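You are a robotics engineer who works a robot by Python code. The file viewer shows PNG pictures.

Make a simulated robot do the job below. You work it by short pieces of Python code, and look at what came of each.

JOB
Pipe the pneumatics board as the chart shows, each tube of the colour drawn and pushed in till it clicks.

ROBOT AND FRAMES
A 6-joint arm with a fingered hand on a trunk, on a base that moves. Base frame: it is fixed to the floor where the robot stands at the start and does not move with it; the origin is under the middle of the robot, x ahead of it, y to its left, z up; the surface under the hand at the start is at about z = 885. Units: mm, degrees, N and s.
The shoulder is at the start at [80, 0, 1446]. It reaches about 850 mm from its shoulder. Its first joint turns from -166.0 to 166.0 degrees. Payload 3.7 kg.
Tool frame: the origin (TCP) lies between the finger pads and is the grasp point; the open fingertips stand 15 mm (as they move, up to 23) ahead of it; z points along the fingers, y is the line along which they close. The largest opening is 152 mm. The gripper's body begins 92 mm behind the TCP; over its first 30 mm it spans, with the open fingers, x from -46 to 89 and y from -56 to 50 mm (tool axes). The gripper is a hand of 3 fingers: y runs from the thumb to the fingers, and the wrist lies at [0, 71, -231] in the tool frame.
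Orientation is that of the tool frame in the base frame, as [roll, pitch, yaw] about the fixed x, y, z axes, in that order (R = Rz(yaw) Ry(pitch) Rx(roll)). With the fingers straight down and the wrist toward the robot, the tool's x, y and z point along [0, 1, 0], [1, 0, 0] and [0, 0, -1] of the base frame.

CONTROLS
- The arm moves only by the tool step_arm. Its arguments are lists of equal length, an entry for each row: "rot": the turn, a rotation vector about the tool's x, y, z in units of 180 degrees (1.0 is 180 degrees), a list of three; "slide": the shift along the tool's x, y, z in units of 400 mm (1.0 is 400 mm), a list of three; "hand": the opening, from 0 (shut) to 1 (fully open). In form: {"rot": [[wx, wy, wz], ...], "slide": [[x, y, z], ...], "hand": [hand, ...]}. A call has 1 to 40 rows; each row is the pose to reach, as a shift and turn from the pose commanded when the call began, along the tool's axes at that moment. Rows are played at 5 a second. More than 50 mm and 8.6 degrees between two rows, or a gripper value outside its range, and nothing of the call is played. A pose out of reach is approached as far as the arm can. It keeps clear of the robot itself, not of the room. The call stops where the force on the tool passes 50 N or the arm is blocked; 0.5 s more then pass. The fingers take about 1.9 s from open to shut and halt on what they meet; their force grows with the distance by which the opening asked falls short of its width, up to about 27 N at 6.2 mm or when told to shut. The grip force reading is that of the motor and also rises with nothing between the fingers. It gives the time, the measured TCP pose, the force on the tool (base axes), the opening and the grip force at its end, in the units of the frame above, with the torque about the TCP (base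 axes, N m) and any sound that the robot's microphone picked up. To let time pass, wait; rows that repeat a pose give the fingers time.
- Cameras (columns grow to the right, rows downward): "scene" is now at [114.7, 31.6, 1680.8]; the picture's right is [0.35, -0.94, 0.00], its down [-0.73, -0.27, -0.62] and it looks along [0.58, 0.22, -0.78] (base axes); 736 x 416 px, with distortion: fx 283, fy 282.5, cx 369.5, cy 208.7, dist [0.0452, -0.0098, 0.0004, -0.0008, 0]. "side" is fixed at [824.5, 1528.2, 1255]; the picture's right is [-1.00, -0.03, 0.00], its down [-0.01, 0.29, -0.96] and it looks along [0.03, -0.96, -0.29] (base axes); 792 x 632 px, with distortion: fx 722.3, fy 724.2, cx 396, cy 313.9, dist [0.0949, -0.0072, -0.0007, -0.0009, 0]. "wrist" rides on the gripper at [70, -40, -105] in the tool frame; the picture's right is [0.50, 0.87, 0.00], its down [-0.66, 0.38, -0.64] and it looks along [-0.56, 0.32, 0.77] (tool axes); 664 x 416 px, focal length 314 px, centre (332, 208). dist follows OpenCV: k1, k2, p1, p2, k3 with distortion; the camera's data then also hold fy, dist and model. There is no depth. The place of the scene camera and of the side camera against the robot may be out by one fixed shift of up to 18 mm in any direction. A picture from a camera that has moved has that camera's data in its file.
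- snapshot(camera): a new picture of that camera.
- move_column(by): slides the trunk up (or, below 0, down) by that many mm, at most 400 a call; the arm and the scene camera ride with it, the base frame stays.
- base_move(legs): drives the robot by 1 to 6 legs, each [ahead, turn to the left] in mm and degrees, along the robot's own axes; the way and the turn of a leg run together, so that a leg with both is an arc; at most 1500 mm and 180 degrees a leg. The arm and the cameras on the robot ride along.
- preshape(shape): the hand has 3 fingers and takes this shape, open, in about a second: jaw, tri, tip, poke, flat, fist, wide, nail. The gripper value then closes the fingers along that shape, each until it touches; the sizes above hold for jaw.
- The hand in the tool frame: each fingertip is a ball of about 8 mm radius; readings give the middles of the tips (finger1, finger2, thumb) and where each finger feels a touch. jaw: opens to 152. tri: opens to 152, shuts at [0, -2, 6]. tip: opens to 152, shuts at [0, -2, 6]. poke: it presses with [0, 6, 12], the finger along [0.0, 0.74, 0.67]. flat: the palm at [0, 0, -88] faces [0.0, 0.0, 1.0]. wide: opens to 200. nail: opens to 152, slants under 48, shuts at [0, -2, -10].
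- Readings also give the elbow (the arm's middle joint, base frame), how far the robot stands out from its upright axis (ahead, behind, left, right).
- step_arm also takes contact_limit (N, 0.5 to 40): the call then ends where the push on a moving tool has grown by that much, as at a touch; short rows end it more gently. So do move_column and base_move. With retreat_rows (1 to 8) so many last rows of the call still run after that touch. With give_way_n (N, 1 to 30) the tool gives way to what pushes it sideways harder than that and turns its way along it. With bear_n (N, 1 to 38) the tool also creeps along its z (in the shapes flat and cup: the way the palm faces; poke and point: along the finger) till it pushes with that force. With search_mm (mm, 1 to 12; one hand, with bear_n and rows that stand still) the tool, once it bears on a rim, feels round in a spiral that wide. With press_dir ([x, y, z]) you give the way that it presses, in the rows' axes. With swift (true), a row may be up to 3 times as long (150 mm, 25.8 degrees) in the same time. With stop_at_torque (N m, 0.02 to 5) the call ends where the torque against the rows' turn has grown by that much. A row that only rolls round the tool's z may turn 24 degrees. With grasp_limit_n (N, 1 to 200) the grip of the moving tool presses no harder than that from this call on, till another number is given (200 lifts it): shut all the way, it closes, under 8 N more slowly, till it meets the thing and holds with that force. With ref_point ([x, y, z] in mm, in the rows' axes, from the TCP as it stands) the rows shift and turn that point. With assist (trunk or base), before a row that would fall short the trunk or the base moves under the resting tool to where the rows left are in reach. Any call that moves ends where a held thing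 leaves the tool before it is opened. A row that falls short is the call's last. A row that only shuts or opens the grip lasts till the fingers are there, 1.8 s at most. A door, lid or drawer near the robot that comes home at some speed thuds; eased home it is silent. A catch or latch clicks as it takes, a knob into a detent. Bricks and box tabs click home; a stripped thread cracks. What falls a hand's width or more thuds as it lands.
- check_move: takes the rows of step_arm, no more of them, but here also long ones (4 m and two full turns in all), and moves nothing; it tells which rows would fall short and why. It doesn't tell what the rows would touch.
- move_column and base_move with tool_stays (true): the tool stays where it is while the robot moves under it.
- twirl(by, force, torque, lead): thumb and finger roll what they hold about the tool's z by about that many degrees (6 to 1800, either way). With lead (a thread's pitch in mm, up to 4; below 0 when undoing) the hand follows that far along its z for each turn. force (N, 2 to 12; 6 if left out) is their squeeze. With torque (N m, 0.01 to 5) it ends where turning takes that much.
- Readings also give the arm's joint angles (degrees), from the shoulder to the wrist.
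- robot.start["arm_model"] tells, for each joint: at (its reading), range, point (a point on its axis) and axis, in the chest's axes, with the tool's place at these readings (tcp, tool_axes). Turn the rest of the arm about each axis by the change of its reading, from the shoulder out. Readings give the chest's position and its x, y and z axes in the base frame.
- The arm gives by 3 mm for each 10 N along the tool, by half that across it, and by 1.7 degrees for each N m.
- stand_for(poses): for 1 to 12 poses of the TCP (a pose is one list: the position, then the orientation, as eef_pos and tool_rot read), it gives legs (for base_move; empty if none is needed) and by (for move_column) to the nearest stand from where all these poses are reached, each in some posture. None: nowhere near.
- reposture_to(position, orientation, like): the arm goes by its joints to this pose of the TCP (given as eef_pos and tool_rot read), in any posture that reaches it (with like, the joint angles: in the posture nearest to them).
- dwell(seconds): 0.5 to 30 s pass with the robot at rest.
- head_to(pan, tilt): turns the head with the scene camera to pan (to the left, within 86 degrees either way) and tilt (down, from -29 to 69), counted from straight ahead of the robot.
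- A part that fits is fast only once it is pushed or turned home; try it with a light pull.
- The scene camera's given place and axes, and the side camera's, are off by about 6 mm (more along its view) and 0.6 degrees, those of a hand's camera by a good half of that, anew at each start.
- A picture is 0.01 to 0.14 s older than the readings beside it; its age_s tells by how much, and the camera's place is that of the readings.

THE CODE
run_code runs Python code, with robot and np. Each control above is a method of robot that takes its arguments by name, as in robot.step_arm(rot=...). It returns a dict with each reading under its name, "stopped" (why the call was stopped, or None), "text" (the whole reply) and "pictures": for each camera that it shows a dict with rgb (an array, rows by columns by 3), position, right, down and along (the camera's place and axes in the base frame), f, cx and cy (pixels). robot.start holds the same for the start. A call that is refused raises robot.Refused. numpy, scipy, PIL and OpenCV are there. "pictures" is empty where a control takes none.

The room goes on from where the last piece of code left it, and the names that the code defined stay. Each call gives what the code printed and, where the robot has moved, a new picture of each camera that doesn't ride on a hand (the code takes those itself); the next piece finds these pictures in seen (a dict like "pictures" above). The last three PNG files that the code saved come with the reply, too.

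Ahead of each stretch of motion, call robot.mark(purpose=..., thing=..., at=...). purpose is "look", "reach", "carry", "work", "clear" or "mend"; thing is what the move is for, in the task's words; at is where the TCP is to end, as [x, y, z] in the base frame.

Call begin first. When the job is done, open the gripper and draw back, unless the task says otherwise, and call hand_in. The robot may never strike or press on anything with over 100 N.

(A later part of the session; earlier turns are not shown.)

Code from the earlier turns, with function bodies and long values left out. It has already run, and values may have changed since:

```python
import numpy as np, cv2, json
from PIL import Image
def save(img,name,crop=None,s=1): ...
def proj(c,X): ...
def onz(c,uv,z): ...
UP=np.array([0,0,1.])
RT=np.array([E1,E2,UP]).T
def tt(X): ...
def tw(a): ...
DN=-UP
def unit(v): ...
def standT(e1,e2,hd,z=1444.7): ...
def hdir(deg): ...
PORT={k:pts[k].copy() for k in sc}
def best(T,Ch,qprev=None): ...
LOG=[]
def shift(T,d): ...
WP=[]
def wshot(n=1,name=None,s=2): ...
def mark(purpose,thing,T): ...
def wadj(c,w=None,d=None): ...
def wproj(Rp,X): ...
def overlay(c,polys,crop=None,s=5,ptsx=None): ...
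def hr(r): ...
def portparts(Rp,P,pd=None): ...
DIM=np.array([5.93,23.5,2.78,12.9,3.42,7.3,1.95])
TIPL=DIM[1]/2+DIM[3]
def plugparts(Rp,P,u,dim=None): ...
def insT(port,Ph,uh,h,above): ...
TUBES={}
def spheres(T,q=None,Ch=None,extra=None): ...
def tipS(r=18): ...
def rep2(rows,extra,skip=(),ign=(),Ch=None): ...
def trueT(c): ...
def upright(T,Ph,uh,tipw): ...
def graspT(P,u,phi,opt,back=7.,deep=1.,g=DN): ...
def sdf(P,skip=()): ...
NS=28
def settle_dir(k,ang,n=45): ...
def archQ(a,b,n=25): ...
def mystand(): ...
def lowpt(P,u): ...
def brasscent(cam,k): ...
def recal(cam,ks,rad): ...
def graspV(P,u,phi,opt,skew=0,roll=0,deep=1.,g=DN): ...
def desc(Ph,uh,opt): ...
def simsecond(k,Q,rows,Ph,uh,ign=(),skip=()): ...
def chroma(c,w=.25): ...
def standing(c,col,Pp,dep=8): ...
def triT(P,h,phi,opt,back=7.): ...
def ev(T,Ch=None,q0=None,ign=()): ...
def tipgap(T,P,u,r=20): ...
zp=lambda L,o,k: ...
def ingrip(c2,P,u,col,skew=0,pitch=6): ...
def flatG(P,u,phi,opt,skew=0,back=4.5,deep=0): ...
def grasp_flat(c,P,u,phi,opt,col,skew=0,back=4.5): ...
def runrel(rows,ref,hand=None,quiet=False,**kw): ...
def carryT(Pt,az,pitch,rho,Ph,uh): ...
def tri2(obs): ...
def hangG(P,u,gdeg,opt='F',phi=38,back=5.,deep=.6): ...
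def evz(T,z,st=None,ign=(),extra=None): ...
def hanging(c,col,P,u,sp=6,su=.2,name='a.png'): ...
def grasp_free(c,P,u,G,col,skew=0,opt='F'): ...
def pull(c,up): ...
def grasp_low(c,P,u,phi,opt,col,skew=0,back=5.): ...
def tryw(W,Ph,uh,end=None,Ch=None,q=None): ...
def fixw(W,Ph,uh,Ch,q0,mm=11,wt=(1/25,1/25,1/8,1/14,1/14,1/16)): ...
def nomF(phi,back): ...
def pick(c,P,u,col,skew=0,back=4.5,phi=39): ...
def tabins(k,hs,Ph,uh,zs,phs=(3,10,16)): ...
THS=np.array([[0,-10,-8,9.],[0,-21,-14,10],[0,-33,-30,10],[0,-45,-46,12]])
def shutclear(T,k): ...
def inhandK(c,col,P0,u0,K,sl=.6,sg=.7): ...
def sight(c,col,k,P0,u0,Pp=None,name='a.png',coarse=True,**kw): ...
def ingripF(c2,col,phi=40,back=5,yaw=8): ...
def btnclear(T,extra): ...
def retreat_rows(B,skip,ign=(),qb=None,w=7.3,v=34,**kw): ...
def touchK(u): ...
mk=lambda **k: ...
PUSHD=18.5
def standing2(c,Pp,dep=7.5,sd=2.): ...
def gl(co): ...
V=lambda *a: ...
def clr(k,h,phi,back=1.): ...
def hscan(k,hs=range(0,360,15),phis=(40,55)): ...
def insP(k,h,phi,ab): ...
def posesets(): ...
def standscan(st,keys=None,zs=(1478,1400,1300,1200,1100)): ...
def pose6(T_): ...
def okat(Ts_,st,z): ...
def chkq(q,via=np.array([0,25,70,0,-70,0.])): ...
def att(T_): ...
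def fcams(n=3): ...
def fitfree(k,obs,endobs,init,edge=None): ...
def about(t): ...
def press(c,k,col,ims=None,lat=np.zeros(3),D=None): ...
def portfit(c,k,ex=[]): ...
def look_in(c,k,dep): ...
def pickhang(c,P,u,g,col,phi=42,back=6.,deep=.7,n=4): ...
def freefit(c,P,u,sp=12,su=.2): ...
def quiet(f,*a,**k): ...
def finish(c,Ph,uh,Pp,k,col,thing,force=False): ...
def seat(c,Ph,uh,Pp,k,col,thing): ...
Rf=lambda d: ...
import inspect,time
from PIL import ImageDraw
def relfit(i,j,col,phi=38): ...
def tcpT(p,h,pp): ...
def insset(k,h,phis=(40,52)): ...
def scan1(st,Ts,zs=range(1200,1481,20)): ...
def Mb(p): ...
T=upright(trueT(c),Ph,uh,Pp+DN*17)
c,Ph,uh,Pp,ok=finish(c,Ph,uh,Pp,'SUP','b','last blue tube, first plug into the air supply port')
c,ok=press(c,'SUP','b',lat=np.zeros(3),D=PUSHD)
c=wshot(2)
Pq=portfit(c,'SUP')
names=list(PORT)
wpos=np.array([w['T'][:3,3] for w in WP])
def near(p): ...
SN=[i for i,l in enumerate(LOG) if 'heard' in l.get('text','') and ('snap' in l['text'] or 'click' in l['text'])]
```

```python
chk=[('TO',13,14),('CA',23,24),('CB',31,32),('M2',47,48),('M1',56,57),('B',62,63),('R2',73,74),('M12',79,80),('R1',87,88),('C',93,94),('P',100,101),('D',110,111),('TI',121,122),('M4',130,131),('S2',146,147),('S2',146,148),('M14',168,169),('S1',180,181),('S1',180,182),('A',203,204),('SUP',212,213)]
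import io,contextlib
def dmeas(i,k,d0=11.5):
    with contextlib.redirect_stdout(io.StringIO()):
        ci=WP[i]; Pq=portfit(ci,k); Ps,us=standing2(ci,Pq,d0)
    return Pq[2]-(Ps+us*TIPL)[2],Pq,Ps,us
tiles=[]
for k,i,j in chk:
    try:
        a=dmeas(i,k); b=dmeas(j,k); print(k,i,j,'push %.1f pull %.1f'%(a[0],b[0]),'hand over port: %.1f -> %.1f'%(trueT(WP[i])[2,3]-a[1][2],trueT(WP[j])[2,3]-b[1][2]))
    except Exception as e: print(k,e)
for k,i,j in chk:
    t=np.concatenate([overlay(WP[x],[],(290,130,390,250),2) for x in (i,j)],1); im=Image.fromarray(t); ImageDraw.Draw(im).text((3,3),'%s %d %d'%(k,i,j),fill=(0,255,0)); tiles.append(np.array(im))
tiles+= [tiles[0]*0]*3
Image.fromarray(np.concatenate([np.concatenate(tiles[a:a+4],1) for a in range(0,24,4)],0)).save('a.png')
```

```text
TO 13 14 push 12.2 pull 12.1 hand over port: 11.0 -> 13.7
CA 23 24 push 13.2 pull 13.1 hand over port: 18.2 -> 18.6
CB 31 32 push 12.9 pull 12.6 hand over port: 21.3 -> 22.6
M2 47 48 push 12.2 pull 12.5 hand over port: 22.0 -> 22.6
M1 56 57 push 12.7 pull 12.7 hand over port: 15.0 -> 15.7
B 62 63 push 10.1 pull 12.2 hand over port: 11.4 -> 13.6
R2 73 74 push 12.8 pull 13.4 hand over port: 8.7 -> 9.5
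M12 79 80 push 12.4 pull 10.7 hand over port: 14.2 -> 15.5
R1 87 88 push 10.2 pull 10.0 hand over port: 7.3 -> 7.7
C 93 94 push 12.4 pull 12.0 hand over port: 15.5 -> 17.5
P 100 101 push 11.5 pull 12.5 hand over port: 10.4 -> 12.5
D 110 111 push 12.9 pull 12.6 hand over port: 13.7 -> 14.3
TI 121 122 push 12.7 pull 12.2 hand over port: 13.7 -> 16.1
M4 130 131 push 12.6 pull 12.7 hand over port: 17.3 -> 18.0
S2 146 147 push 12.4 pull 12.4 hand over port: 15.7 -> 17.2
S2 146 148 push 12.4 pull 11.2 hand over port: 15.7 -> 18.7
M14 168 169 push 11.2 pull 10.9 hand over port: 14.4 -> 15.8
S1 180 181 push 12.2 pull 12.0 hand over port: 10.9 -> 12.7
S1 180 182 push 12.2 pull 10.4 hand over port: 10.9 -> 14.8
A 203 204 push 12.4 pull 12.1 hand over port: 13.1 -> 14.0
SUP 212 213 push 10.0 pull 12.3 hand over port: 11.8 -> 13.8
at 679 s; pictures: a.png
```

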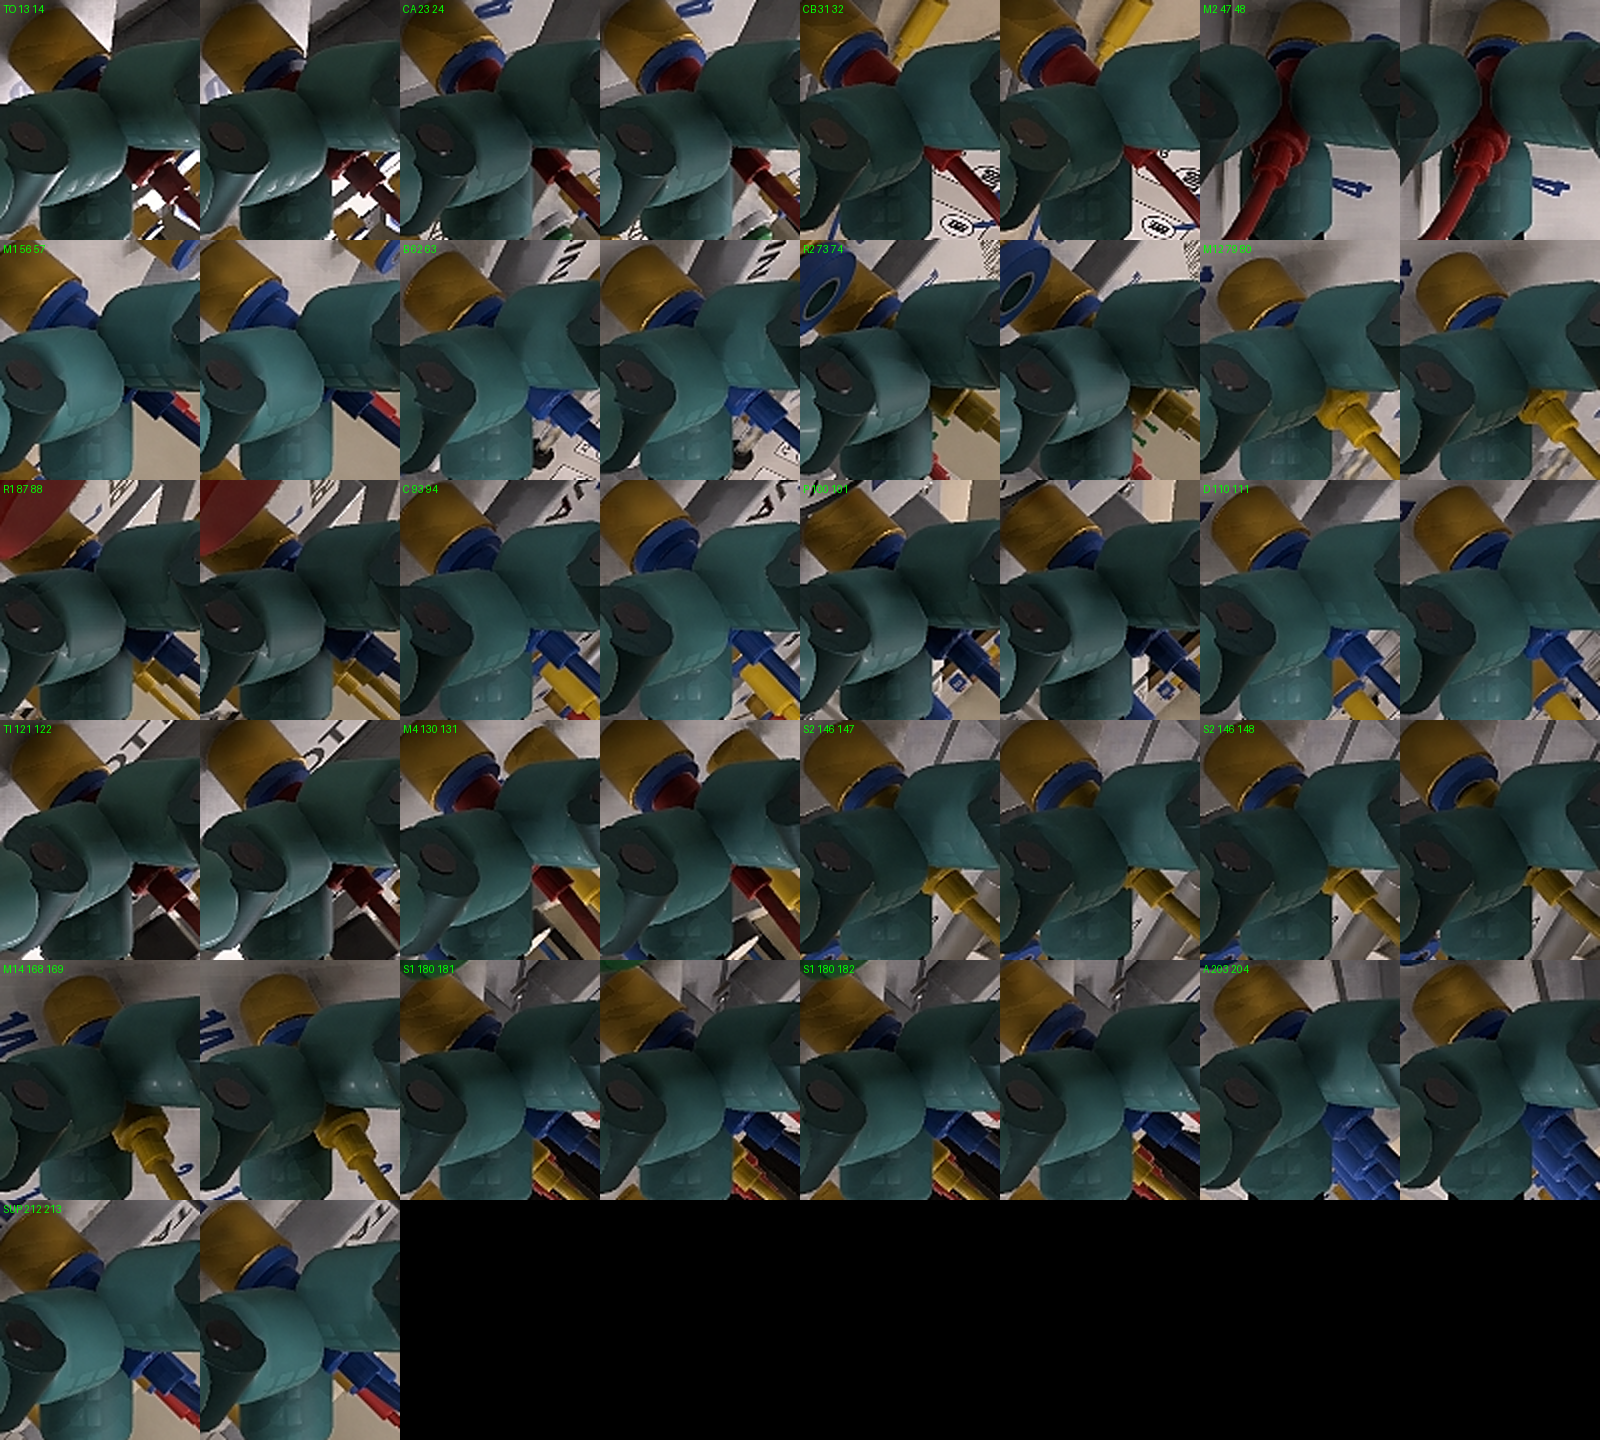

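```python
rel={'TO':14,'CA':24,'CB':32,'M2':48,'M1':57,'B':63,'R2':74,'M12':80,'R1':88,'C':94,'P':101,'D':111,'TI':122,'M4':131,'S2':148,'M14':169,'S1':183,'A':205}
def views(k,n=5):
    out=[]
    for i in range(rel[k]+1,len(WP)):
        w=WP[i]; Rp=wadj(w); d=PORT[k]-Rp[1]
        if (Rp[0]@d)[2]<30: continue
        p=wproj(Rp,np.array([PORT[k],PORT[k]+UP*4,PORT[k]-UP*4]))
        if not(15<p[0,0]<649 and 15<p[0,1]<401): continue
        x,y=p[0].round().astype(int); pa=w['rgb'][y-7:y+8,x-7:x+8].astype(float).reshape(-1,3)
        teal=((pa[:,1]>pa[:,0]+8)&(pa[:,1]>pa[:,2]-8)).mean()
        if teal>.1: continue
        out.append((np.linalg.norm(p[1]-p[2])/8,i,p[0]))
    out.sort(key=lambda a:-a[0]); res=[]
    for o in out:
        if all(np.linalg.norm(WP[o[1]]['T'][:3,3]-WP[r_[1]]['T'][:3,3])>6 for r_ in res): res.append(o)
    return res[:n]
def tile(k,o,S=260):
    s,i,p=o; w=int(max(14,s*17)); im=Image.fromarray(WP[i]['rgb']).crop((int(p[0])-w,int(p[1])-w,int(p[0])+w,int(p[1])+w)).resize((S,S),Image.BICUBIC); ImageDraw.Draw(im).text((3,3),'%s pic%d %.1fpx/mm'%(k,i,s),fill=(0,255,0)); return np.array(im)
def sheet(ks,name,n=5):
    rows_=[]
    for k in ks:
        v=views(k,n); rows_.append(np.concatenate([tile(k,o) for o in v]+[np.zeros((260,260,3),np.uint8)]*(n-len(v)),1))
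    Image.fromarray(np.concatenate(rows_,0)).save(name)
sheet(['S2','S1','M12','M14','R1'],'a.png',6)
```

```text
at 679 s; pictures: a.png
```

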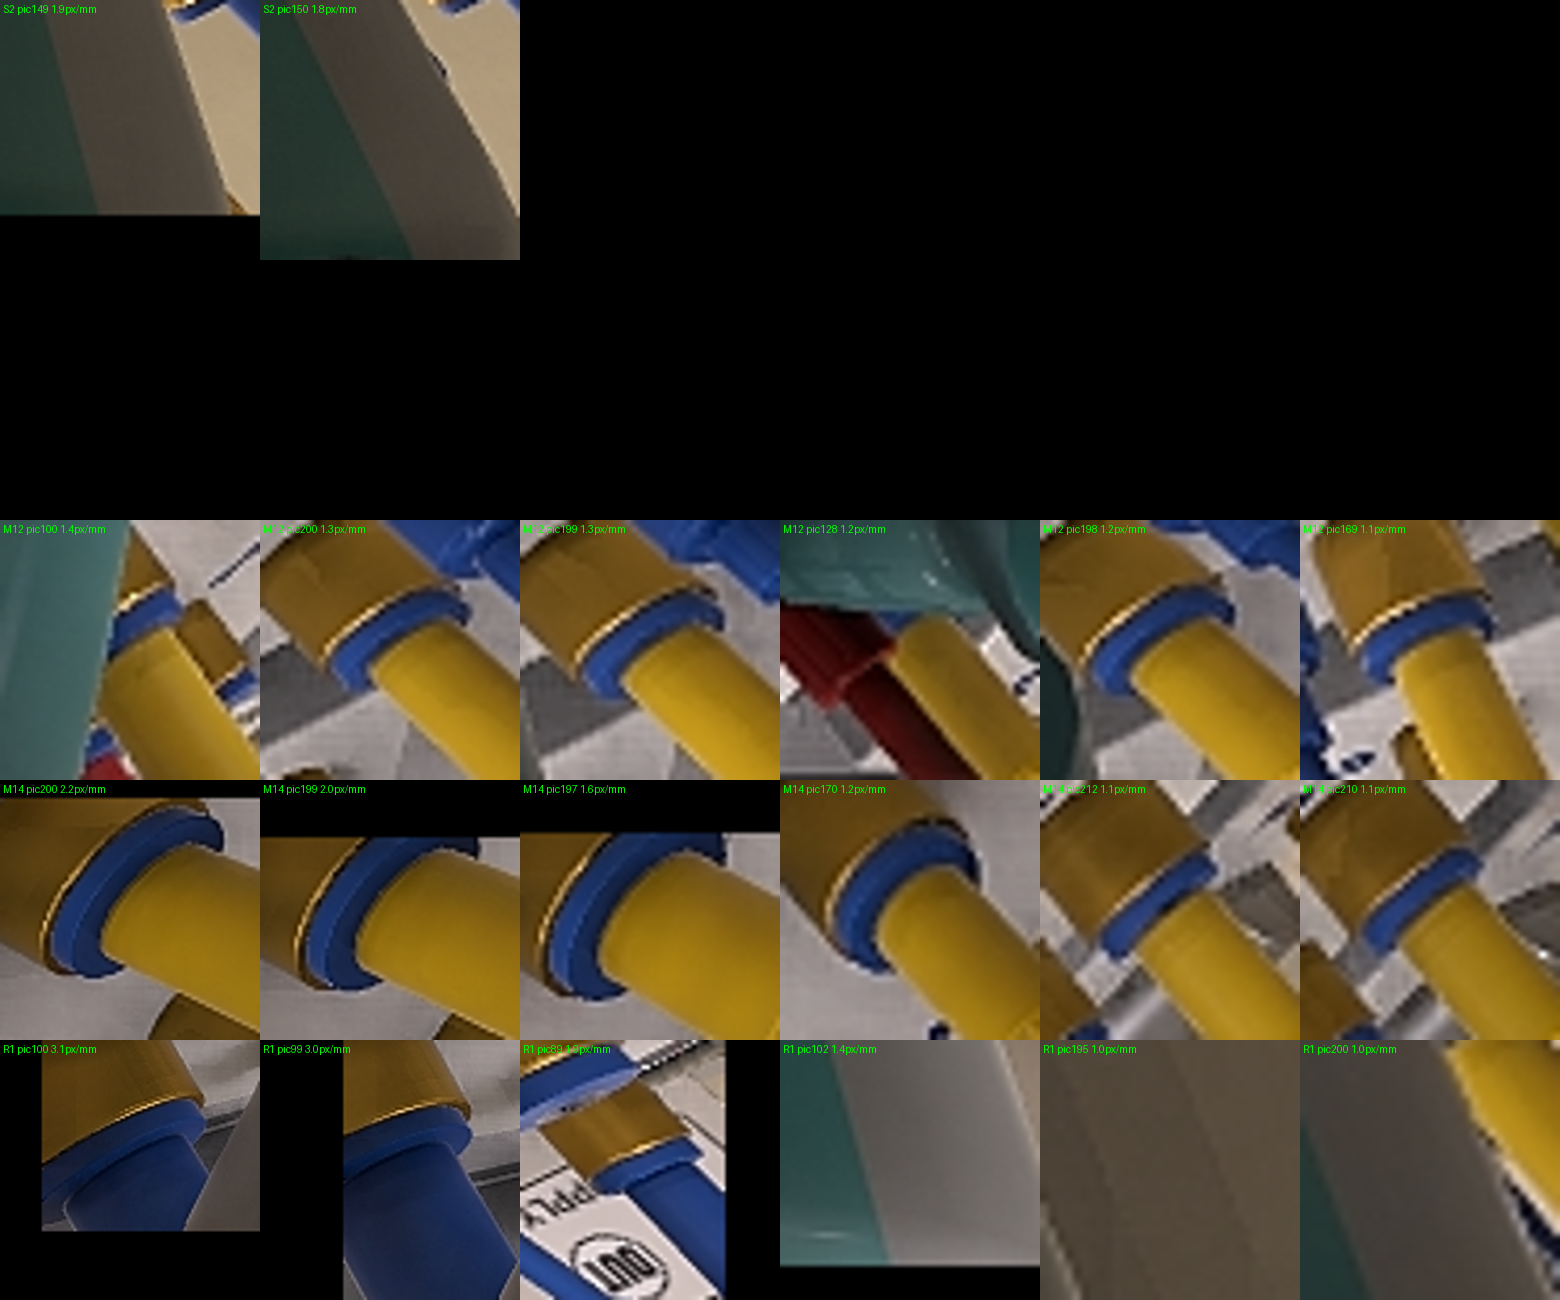

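```python
for k in rel:
    v=views(k,6); out=[]
    for s,i,p in v:
        if s<.9: continue
        try:
            with contextlib.redirect_stdout(io.StringIO()) as f_:
                Pq=portfit(WP[i],k); Ps,us=standing2(WP[i],Pq,11.7,sd=3.)
            txt=f_.getvalue().split('\n'); n1=int(txt[0].split()[-1]); n2=int(txt[1].split()[-1])
            if n1>50 and n2>35: out.append('%d:%.1f'%(i,Pq[2]-(Ps+us*TIPL)[2]))
        except Exception as e: pass
    print(k,out)
sheet(['TO','CA','CB','M2','M1','B'],'a.png',5); sheet(['R2','C','P','D','TI','M4'],'b.png',5)
```

```text
TO ['121:12.1', '120:11.7', '119:12.4', '139:11.8', '143:11.8']
CA ['169:13.5', '166:13.4', '165:13.6', '164:13.5', '58:12.9']
CB []
M2 ['79:13.4', '78:13.9', '77:13.5', '200:12.7', '199:12.9']
M1 ['107:13.0', '106:13.0', '200:12.9', '199:13.1', '104:13.6', '198:13.3']
B ['93:12.2', '92:12.6', '91:12.8']
R2 ['79:13.0']
M12 ['200:12.8', '199:12.8', '198:13.0', '169:12.8']
R1 ['99:12.5']
C ['110:12.3', '108:12.6', '104:13.3', '112:12.9']
P ['110:13.3', '108:13.3', '169:13.0']
D ['112:13.9', '168:13.0', '166:13.1', '199:11.6']
TI ['139:12.2', '143:11.9', '180:11.4', '142:11.9', '178:11.5', '137:12.7']
M4 ['199:12.9', '198:13.4', '197:13.5', '163:12.2']
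S2 []
M14 ['200:12.8', '199:12.5', '197:13.0', '170:12.6', '212:13.3', '210:12.9']
S1 []
A []
at 679 s; pictures: a.png, b.png
```

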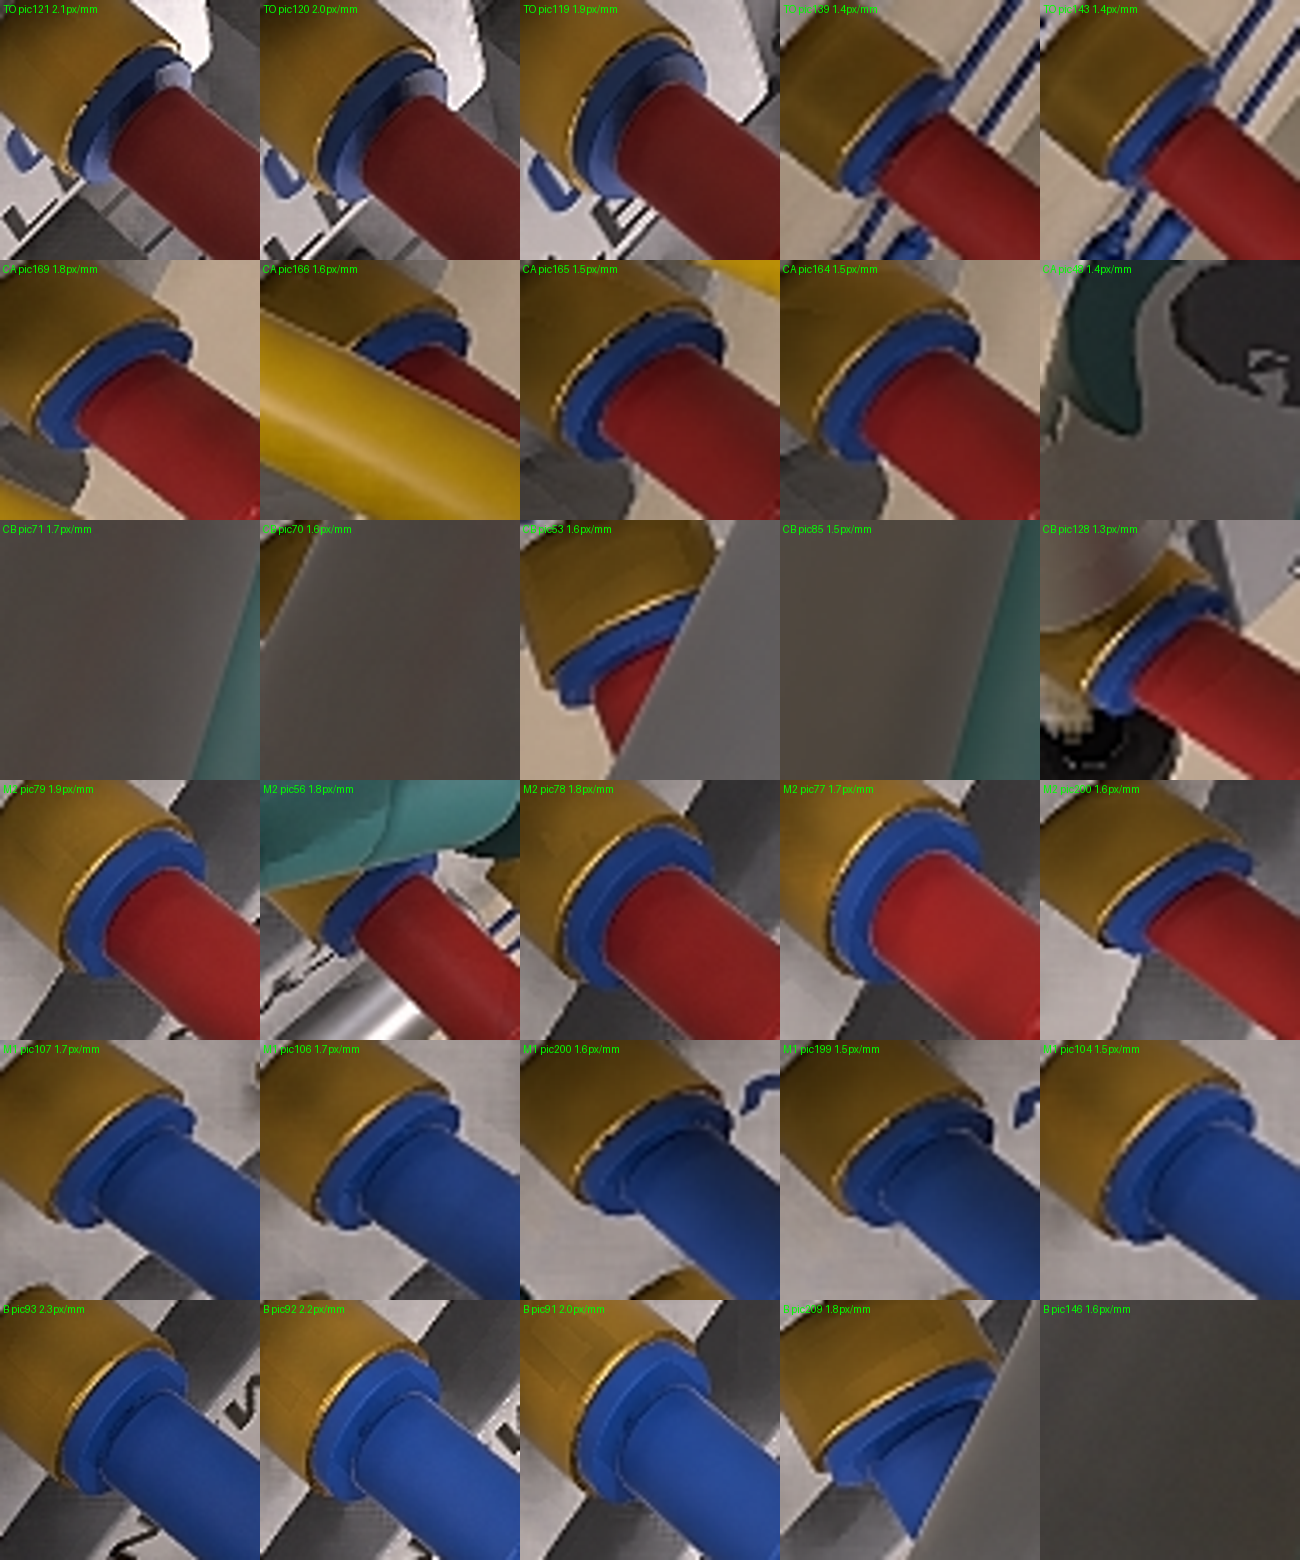

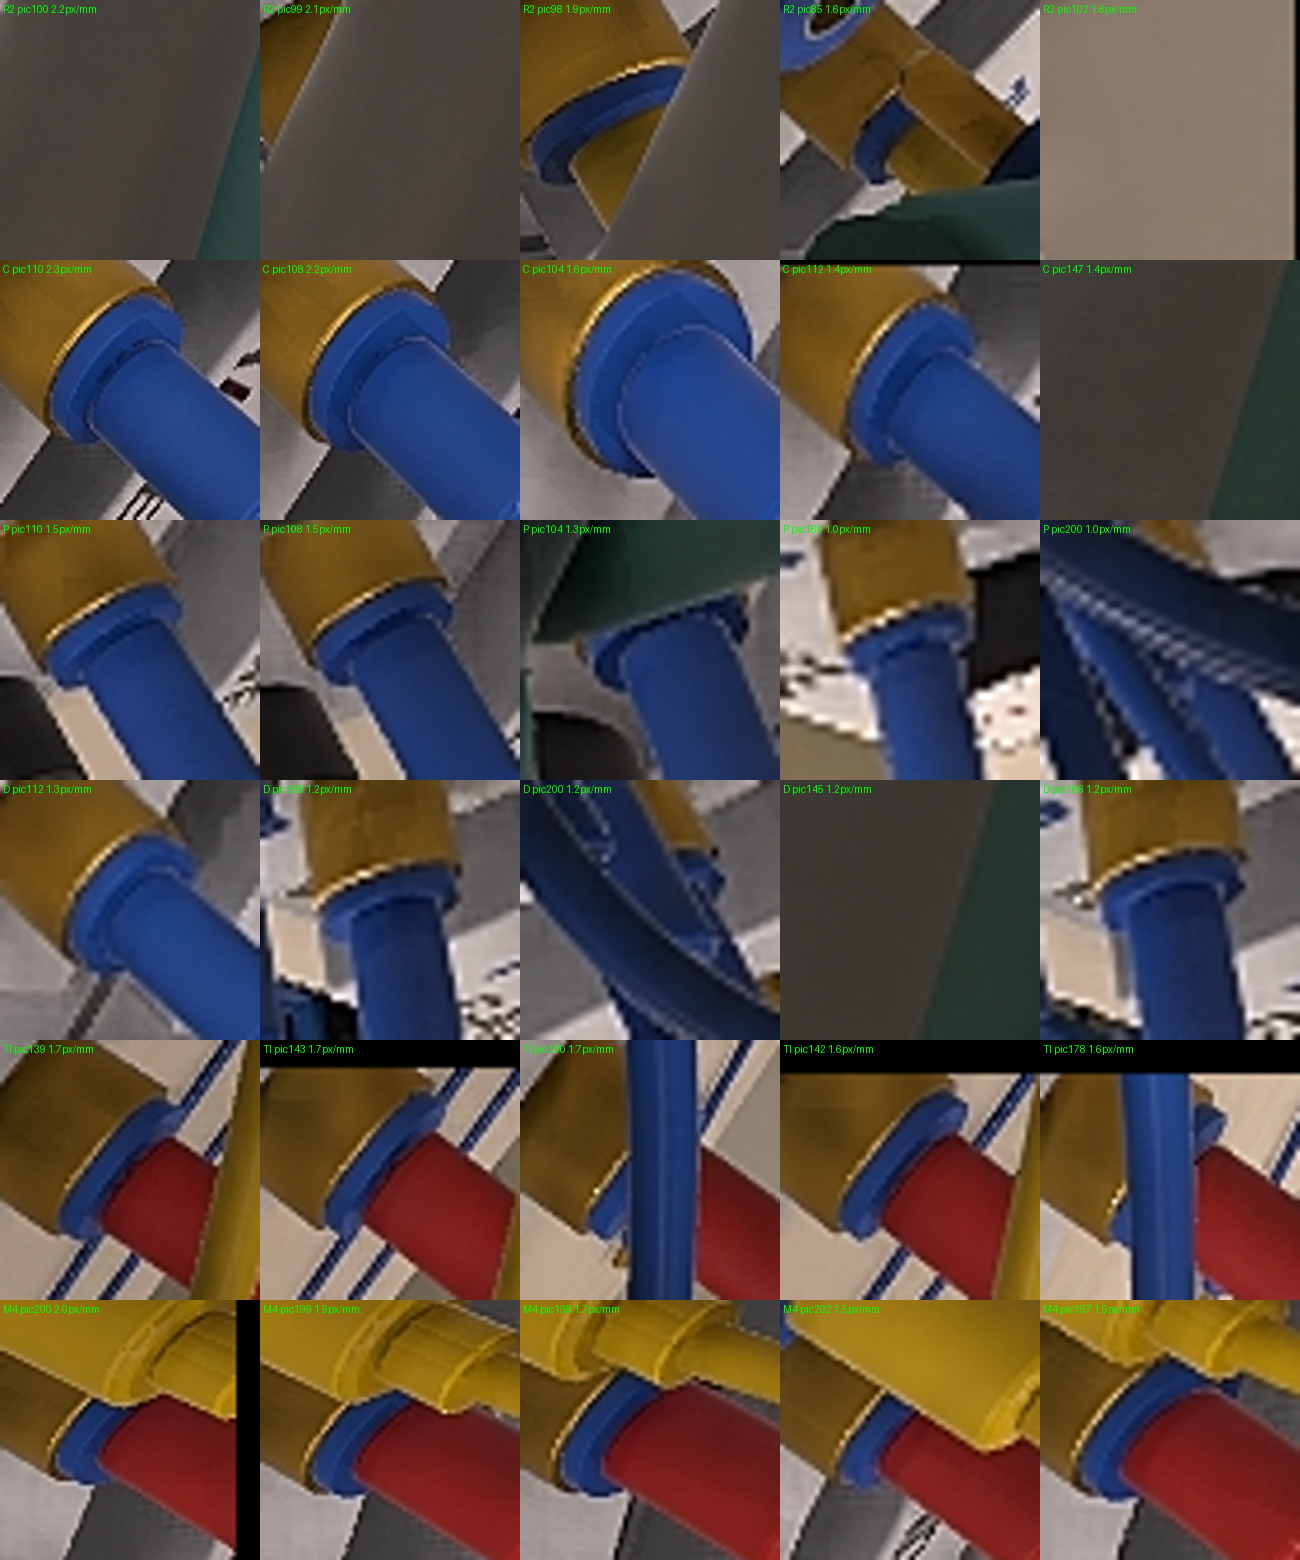

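```python
def cmpd(k,i,d=13.,S=420):
    with contextlib.redirect_stdout(io.StringIO()): Pq=portfit(WP[i],k)
    Rp=wadj(WP[i]); Ps=Pq+UP*(TIPL-d); pa=plugparts(Rp,Ps,DN); pp=portparts(Rp,Pq)
    m=wproj(Rp,np.array([Pq+UP*10]))[0]; w=int(np.linalg.norm(np.diff(wproj(Rp,np.array([Pq-UP*16,Pq+UP*36])),axis=0))*.5)+2
    cr=(int(m[0])-w,int(m[1])-w,int(m[0])+w,int(m[1])+w); s=max(2,int(np.ceil(S/(2*w))))
    im=Image.fromarray(overlay(WP[i],[pa[0],pa[2]]+pp[:3],cr,s)).resize((S,S),Image.LANCZOS); ImageDraw.Draw(im).text((3,3),'%s %d'%(k,i),fill=(255,255,255)); return np.array(im)
L=[('TO',121),('TO',139),('TO',175),('TI',175),('TI',143),('TI',139),('CA',169),('M2',200),('M14',212),('M12',200),('B',93),('M1',200)]
t=[cmpd(*x) for x in L]; Image.fromarray(np.concatenate([np.concatenate(t[a:a+4],1) for a in (0,4,8)],0)).save('a.png')
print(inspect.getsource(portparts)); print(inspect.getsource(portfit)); print(DIM)
```

```text
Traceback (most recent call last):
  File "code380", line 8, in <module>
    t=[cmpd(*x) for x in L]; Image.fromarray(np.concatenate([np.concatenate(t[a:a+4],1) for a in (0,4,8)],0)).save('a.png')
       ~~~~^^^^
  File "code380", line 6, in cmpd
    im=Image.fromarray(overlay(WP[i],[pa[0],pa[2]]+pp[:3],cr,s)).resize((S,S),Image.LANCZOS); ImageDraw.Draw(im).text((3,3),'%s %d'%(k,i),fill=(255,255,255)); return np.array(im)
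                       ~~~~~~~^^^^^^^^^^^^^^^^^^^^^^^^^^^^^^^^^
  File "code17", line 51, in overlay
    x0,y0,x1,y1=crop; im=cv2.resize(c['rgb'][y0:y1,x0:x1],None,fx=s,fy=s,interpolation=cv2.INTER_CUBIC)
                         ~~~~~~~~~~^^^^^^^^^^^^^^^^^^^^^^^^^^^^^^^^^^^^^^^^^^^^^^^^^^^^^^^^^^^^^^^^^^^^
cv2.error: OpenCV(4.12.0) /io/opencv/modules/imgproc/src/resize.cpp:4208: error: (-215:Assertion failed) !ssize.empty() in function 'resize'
at 679 s; pictures: none, as the robot has not moved
```

```python
def cmpd(k,i,d=13.,S=420):
    with contextlib.redirect_stdout(io.StringIO()): Pq=portfit(WP[i],k)
    Rp=wadj(WP[i]); Ps=Pq+UP*(TIPL-d); pa=plugparts(Rp,Ps,DN); pp=portparts(Rp,Pq)
    m=wproj(Rp,np.array([Pq+UP*10]))[0]+150; w=int(np.linalg.norm(np.diff(wproj(Rp,np.array([Pq-UP*16,Pq+UP*36])),axis=0))*.5)+2
    cr=(int(m[0])-w,int(m[1])-w,int(m[0])+w,int(m[1])+w); s=max(2,int(np.ceil(S/(2*w))))
    cc=dict(rgb=np.pad(WP[i]['rgb'],((150,150),(150,150),(0,0))))
    im=Image.fromarray(overlay(cc,[x+150 for x in [pa[0],pa[2]]+pp[:3]],cr,s)).resize((S,S),Image.LANCZOS); ImageDraw.Draw(im).text((3,3),'%s %d'%(k,i),fill=(255,255,255)); return np.array(im)
t=[cmpd(*x) for x in L]; Image.fromarray(np.concatenate([np.concatenate(t[a:a+4],1) for a in (0,4,8)],0)).save('a.png')
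print(DIM)
```

```text
[ 5.9 23.4  2.8 12.9  3.4  7.2  1.9]
at 679 s; pictures: a.png
```

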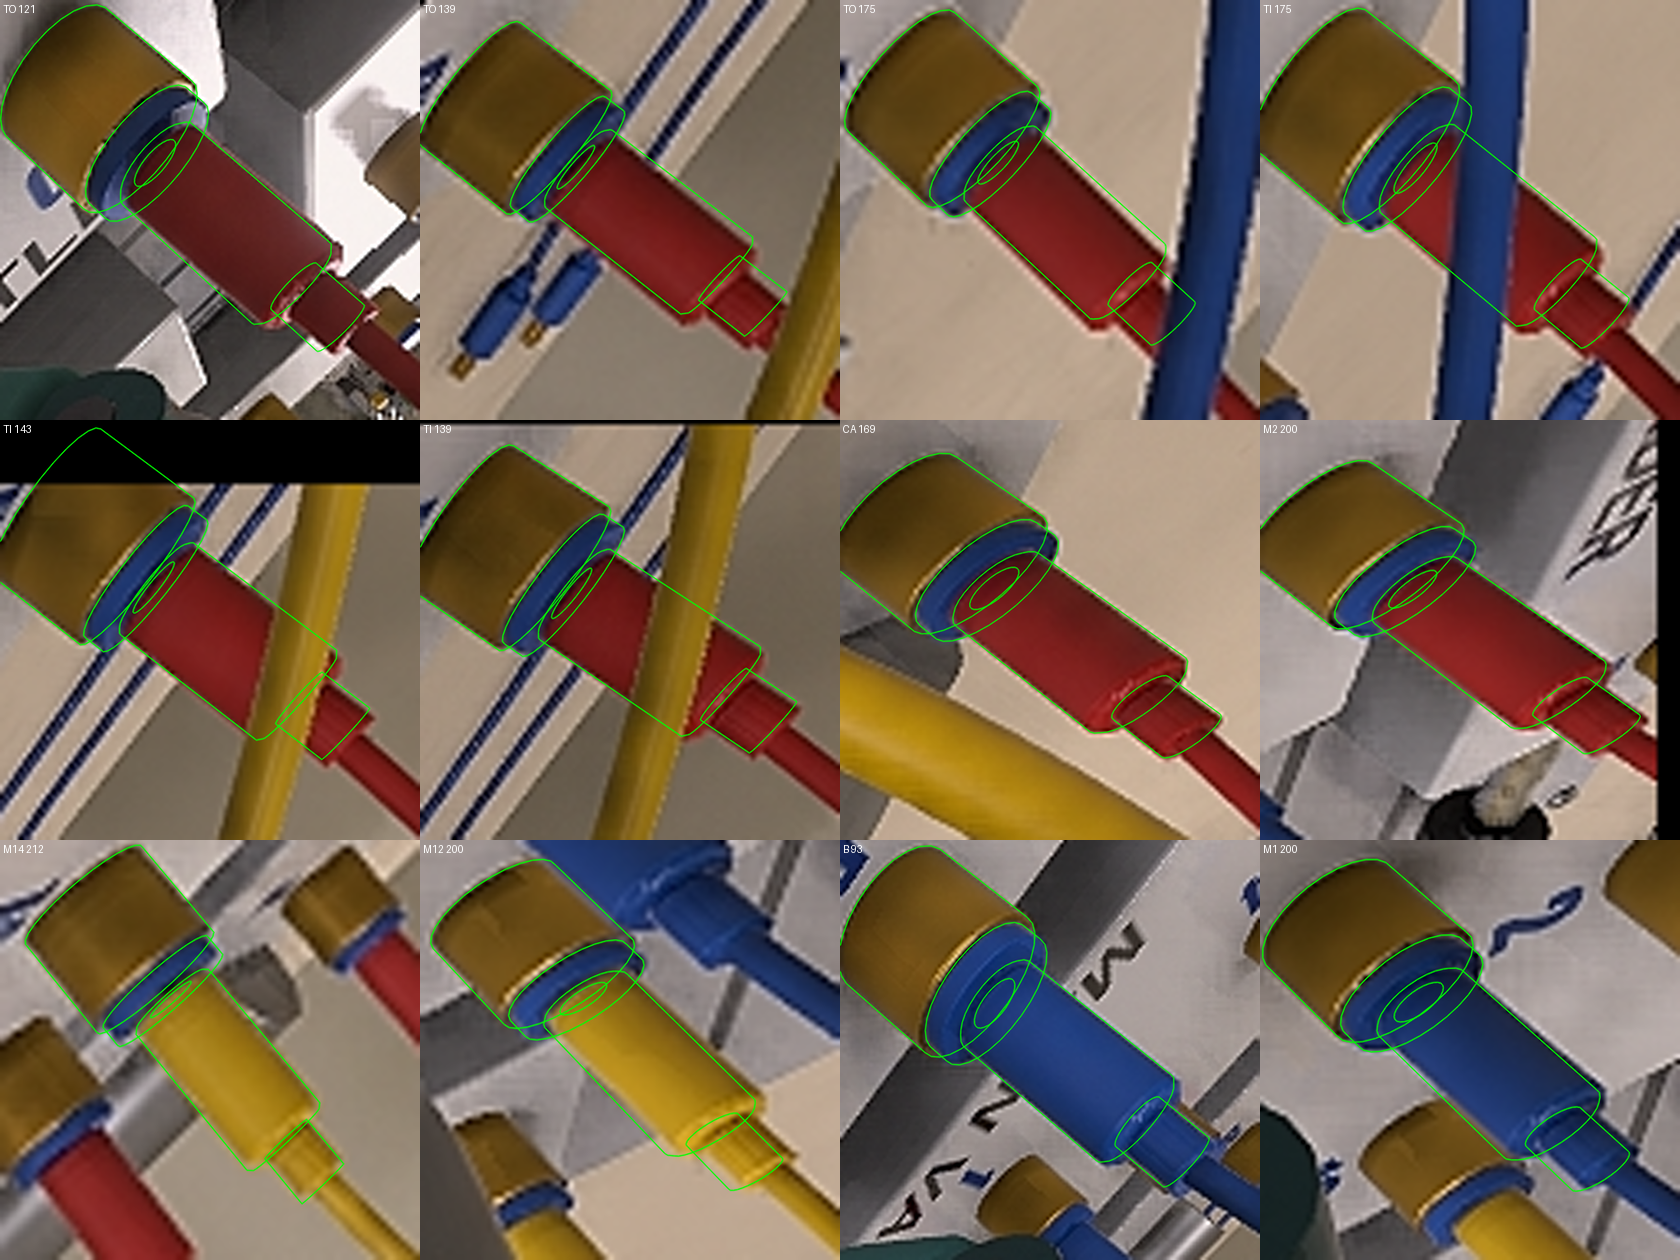

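```python
cs=fcams(4); save(cs[0]['rgb'],'a.png',(410,240,550,360),7)
own={'S1':'b4','S2':'y2','TI':'r3','TO':'r1'}
def gscan(k,hs,phis=(35,42),extra={}):
    print(k)
    for phi in phis:
        out=[]
        for h in hs:
            G=graspT(PORT[k]+UP*(TIPL-12.9),DN,phi,'F',back=5,deep=.5,g=hdir(h)+DN*.01)
            S_,R_=spheres(shift(G,DN*2),extra=np.r_[THS,tipS(17)]); d=sdf(S_,(k,))-R_; d[10:13]=99; d[-3:]+=5
            oth=[v for n,v in {**TUBES,**extra}.items() if n!=own[k]]; ob=np.concatenate(oth)
            t=(np.linalg.norm(S_[:,None]-ob,axis=2).min(1)-R_-2).min(); to=(np.linalg.norm(S_[:,None]-TUBES[own[k]][3:-3],axis=2).min(1)-R_-2).min()
            if d.min()>2 and t>-2 and to>-4 and btnclear(G,THS)>6: out.append('%d:c%d/t%d/o%d'%(h,d.min(),t,to))
        print('  phi',phi,' '.join(out))
loop=archQ('SUP','IN'); print(tt(loop[::4]).round())
for k in own: gscan(k,range(0,360,10),extra={'b5':loop})
```

```text
[[ 639.  109.  974.]
 [ 640.  113. 1037.]
 [ 640.  124. 1080.]
 [ 640.  139. 1104.]
 [ 640.  156. 1107.]
 [ 640.  172. 1091.]
 [ 641.  185. 1055.]
 [ 641.  192. 1000.]]
S1
  phi 35 10:c8/t0/o13 20:c12/t0/o14 30:c17/t2/o13 40:c17/t17/o13 50:c14/t30/o12 120:c11/t33/o-2 160:c12/t4/o-2
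  phi 42 30:c15/t0/o16 40:c15/t17/o17 50:c11/t32/o16 130:c12/t31/o0 140:c15/t24/o-1
S2
  phi 35 40:c10/t3/o0 50:c13/t-1/o5 60:c7/t2/o11 150:c7/t0/o21
  phi 42 40:c7/t-1/o6
TI
  phi 35 0:c8/t6/o21 10:c11/t13/o20 20:c15/t19/o19 30:c17/t23/o18 40:c17/t28/o17 50:c13/t33/o16 60:c10/t36/o16 70:c8/t39/o15 80:c6/t41/o14 90:c5/t43/o14 100:c6/t41/o12 110:c8/t38/o8 120:c11/t36/o4 130:c14/t32/o2 140:c17/t28/o0 350:c7/t0/o20
  phi 42 0:c9/t10/o22 10:c12/t17/o22 20:c15/t21/o21 30:c15/t26/o20 40:c15/t31/o19 50:c13/t34/o18 60:c8/t37/o17 70:c6/t39/o16 80:c5/t42/o16 90:c5/t44/o15 100:c5/t41/o15 110:c6/t39/o14 120:c9/t36/o10 130:c13/t34/o7 140:c15/t22/o6 150:c15/t12/o3 160:c15/t9/o-1 170:c11/t7/o-1 350:c6/t3/o21
TO
  phi 35 0:c7/t9/o29 10:c6/t4/o30 20:c6/t0/o30 310:c17/t33/o6 320:c17/t28/o18 330:c17/t23/o22 340:c14/t18/o24 350:c10/t14/o26
  phi 42 0:c8/t11/o33 10:c5/t6/o33 20:c5/t1/o33 30:c6/t-1/o33 110:c4/t-1/o36 120:c10/t2/o35 130:c14/t2/o35 140:c10/t0/o34 150:c7/t0/o34 310:c15/t34/o10 320:c15/t30/o21 330:c15/t25/o28 340:c15/t20/o32 350:c11/t15/o32
at 679 s; pictures: a.png
```

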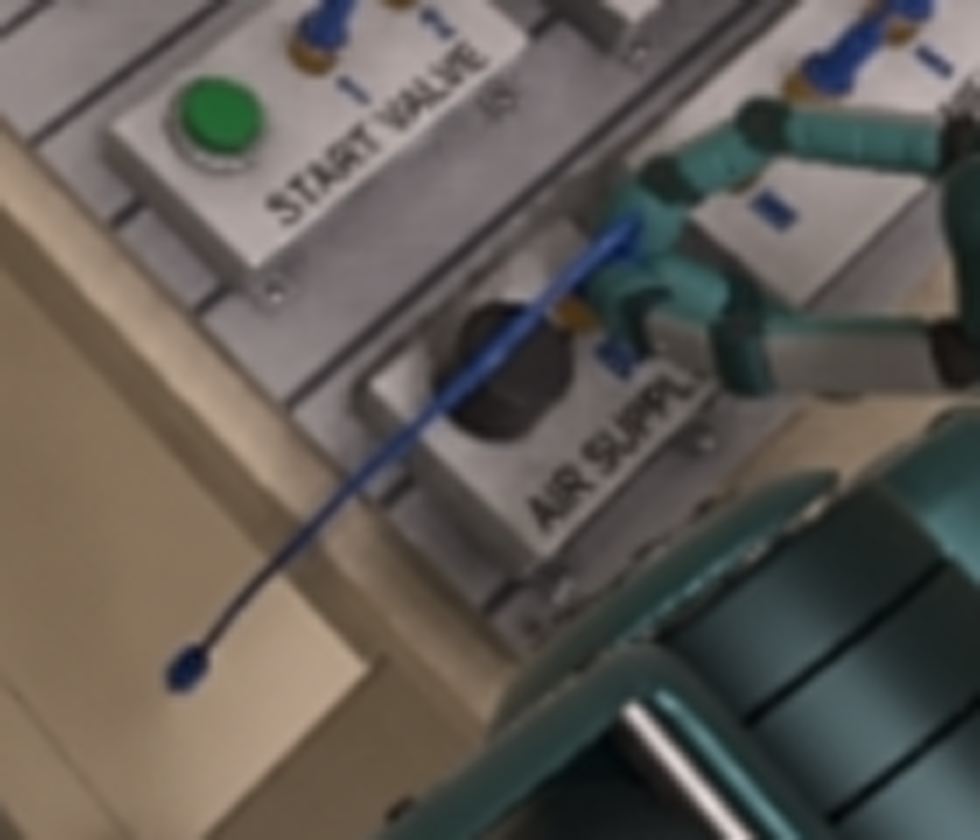

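```python
pp=proj(cs[0],[PORT['S1'],PORT['A'],PORT['SUP']+UP*31,V(520,60,942),V(637,60,963)]); print(((pp-[410,240]+.5)*7).round())
poly=zp([(610,248),(560,295),(490,360),(420,425),(350,490),(280,565),(215,635)],(410,240),7); pe=zp([(188,668)],(410,240),7)[0]
for z in (750,767,780): print(z,tt(onz(cs[0],np.array([pe]),z)[0]))
R_=settle_dir('SUP',272); print([tt(x).round().astype(int).tolist() for x in R_.X[::3]])
Qf,Pe,ue=fitfree('SUP',[(cs[0],poly)],[(cs[0],pe)],R_.X[:NS])
```

```text
[[320.  19.]
 [822.  63.]
 [621. 229.]
 [219.  97.]
 [507. 325.]]
750 [634.6 -22.5 750. ]
767 [635.5 -28.3 767. ]
780 [636.3 -32.8 780. ]
[[639, 109, 974], [640, 90, 995], [641, 60, 988], [642, 37, 966], [642, 20, 939], [643, 8, 909], [643, -2, 878], [643, -8, 847], [643, -11, 815], [643, -14, 783], [643, -17, 741]]
tube [[639, 109, 974], [642, 92, 997], [643, 63, 996], [642, 39, 976], [641, 24, 950], [639, 13, 922], [637, 3, 893], [637, -5, 863], [636, -10, 833], [635, -16, 803]] len 297 cost 2 plug [635.3 -26.9 762.9] yaw -88 pitch 75
at 679 s; pictures: none, as the robot has not moved
```

```python
Pf=tw(np.array([632,-23.5,766.])); uf=unit(DN+hdir(272)*.12)
d_=Pf-Pe; Qs=Qf+np.linspace(0,1,40)[:,None]*d_; TUBES['b']=np.r_[np.array([np.interp(np.linspace(0,1,NS),np.linspace(0,1,40),Qs[:,j]) for j in range(3)]).T,[Pf+DN*z for z in (-10,0,12,25)]]
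for z in (1341,1400,1440,1478):
    Ch=standT(*mystand(),z); print(z,[(g,(lambda b:(round(b[1]),b[0].round().astype(int).tolist()) if b[0] is not None else None)(best(hangG(Pf,uf,g,phi=32,back=5,deep=4),Ch))) for g in (90,105,120)])
    print('   IN',[(h,[round(best(insT(PORT['IN'],*nomF(p,5.),h,ab),Ch)[1]) for p in (21,30,42) for ab in (-22,14)]) for h in (120,130,140,150)])
    for k,hs in (('S2',(40,50,60)),('S1',(40,50)),('TI',(45,130)),('TO',(5,125))):
        print('   ',k,[(h,[round(best(shift(graspT(PORT[k]+UP*12,DN,p,'F',back=5,deep=.5,g=hdir(h)+DN*.01),UP*dz),Ch)[1]) for p in (35,42) for dz in (-8,20)]) for h in hs])
for g in (90,105,120): print(g,ev(hangG(Pf,uf,g,phi=32,back=5,deep=4),ign=('b',)))
```

```text
1341 [(90, (0, [94, 3, 98, 3, -115, 14])), (105, (0, [97, 3, 98, 0, -115, -6])), (120, (1, [101, 3, 97, -3, -114, -25]))]
   IN [(120, [-11, -16, -9, -14, -2, -8]), (130, [-8, -14, -6, -12, 0, -6]), (140, [-5, -10, -3, -9, 2, -4]), (150, [-1, -7, 0, -6, 5, -2])]
    S2 [(40, [6, 1, 9, 4]), (50, [2, -3, 5, 0]), (60, [-1, -6, 2, -3])]
    S1 [(40, [-2, -7, 1, -4]), (50, [-5, -10, -2, -7])]
    TI [(45, [11, 16, 8, 17]), (130, [-4, -9, 0, -4])]
    TO [(5, [-99, -99, -99, -99]), (125, [6, 1, 8, 3])]
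1400 [(90, (13, [94, 3, 84, 3, -102, 13])), (105, (13, [97, 3, 84, 0, -102, -6])), (120, (14, [101, 4, 83, -3, -101, -24]))]
   IN [(120, [1, -6, 2, -5, 9, 2]), (130, [3, -4, 4, -2, 11, 4]), (140, [7, -1, 8, 1, 13, 6]), (150, [11, 3, 11, 4, 16, 9])]
    S2 [(40, [18, 12, 21, 14]), (50, [13, 8, 16, 10]), (60, [10, 4, 13, 7])]
    S1 [(40, [9, 4, 12, 6]), (50, [5, 0, 9, 3])]
    TI [(45, [-99, -99, -99, -99]), (130, [7, 2, 11, 6])]
    TO [(5, [-99, -99, -99, -99]), (125, [18, 12, 20, 14])]
1440 [(90, (22, [94, 5, 73, 3, -93, 13])), (105, (22, [97, 5, 73, 0, -93, -6])), (120, (23, [101, 6, 71, -3, -92, -24]))]
   IN [(120, [11, 2, 10, 3, 17, 10]), (130, [14, 4, 13, 5, 19, 11]), (140, [12, 8, 16, 8, 21, 14]), (150, [7, 12, 21, 12, 25, 17])]
    S2 [(40, [17, 21, 17, 23]), (50, [22, 16, 25, 19]), (60, [18, 12, 21, 15])]
    S1 [(40, [17, 11, 20, 14]), (50, [13, 8, 17, 11])]
    TI [(45, [-99, -99, -99, -99]), (130, [15, 9, 20, 14])]
    TO [(5, [-99, -99, -99, -99]), (125, [1, 17, 24, 22])]
1478 [(90, (33, [94, 9, 59, 3, -82, 12])), (105, (32, [97, 9, 59, 0, -83, -6])), (120, (34, [101, 10, 58, -3, -81, -23]))]
   IN [(120, [-99, 11, 20, 11, 26, 18]), (130, [-99, 14, 22, 13, 28, 19]), (140, [-99, 11, 15, 17, 28, 22]), (150, [-99, 6, 4, 21, 17, 25])]
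    S2 [(40, [-99, 13, -99, 12]), (50, [12, 24, 15, 26]), (60, [23, 20, 27, 24])]
    S1 [(40, [26, 19, 29, 22]), (50, [22, 16, 25, 19])]
    TI [(45, [-99, -99, -99, -99]), (130, [24, 18, 28, 22])]
    TO [(5, [-99, -99, -99, -99]), (125, [-99, -99, 3, 20])]
90 ('m0 c28 t135', [94, 3, 98, 3, -115, 14])
105 ('m0 c18 t142', [98, 3, 98, 0, -115, -6])
120 ('m0 c9 t146', [101, 3, 97, -3, -114, -25])
at 679 s; pictures: none, as the robot has not moved
```

```python
c=wshot(1); T=trueT(c); gh=T[:3,2].copy(); gh[2]=0; gh=unit(gh); ref=shift(T,UP*3.5)
mark('work','last blue tube, seat the plug in the air supply port',T[:3,3]+DN*2)
r=runrel([shift(T,DN*z) for z in (1,5,6.5)],ref,0); ref=shift(T,DN*6.5)
c=wshot(2); print((trueT(c)[:3,3]-T[:3,3])@RT); Pq=portfit(c,'SUP'); Ps,us=standing2(c,Pq,12.4)
T=trueT(c); rows=[shift(T,UP*0),shift(T,UP*1-gh*1),shift(T,UP*5-gh*7),shift(T,UP*16-gh*22),shift(T,UP*22-gh*30)]
rep2(rows,tipS(20),('SUP',),())
mark('clear','last blue tube, let go of the plug in the air supply port',rows[-1][:3,3]+UP*110)
r=runrel(rows,ref,[0,hr(15),hr(17),hr(20),hr(20)])
c=wshot(3,'a.png')
```

```text
wrist picture 215
t 680.7 stop: stopped in row 3: the held thing left the tool; the commanded pose is now the measured one | tbl [650.2 115.1 955.8] F [ 0.6 -3.7 -0.7] open 18.2 grip 26.8 q [ 114   54   41    9 -102 -124] zc 1340.7
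    fingertips: [[10.4, 6.0, 1.8], [-9.3, 5.4, 3.1], [0.6, 0.0, -3.0]]
    touch: [[5.0, 8.4, 6.6], [-4.9, 6.8, 5.4], -]
    joints allow a turn about the tool's z of: [10.0, -60.0]
    stopped in row 3: the held thing left the tool; the commanded pose is now the measured one
wrist picture 216
[ 0.1  0.5 -0.8]
port [640.  109.4 942.7] err 0.20 n 82
standing plug [640.2 109.1 955.4] tilt [-0.8  0.1] depth 12.0 err 0.08 n 13
 path [[650, 116, 956], [651, 117, 957], [656, 120, 961], [670, 127, 972], [677, 131, 978]]
 clear [3, 4, 8, 19, 25]
 tubes [9, 9, 9, 18, 25]
t 682.3 stop: None | tbl [675.1 131.9 983.8] F [-0.5 -1.1  0. ] open 25.2 grip 0.0 q [ 117   60   32   10 -100 -127] zc 1341.4
    fingertips: [[18.2, 9.0, 5.9], [-18.2, 9.7, 6.5], [0.1, -19.2, 5.7]]
    joints allow a turn about the tool's z of: [0.0, -50.0]
wrist picture 217
at 682 s; pictures: scene, side, a.png
```

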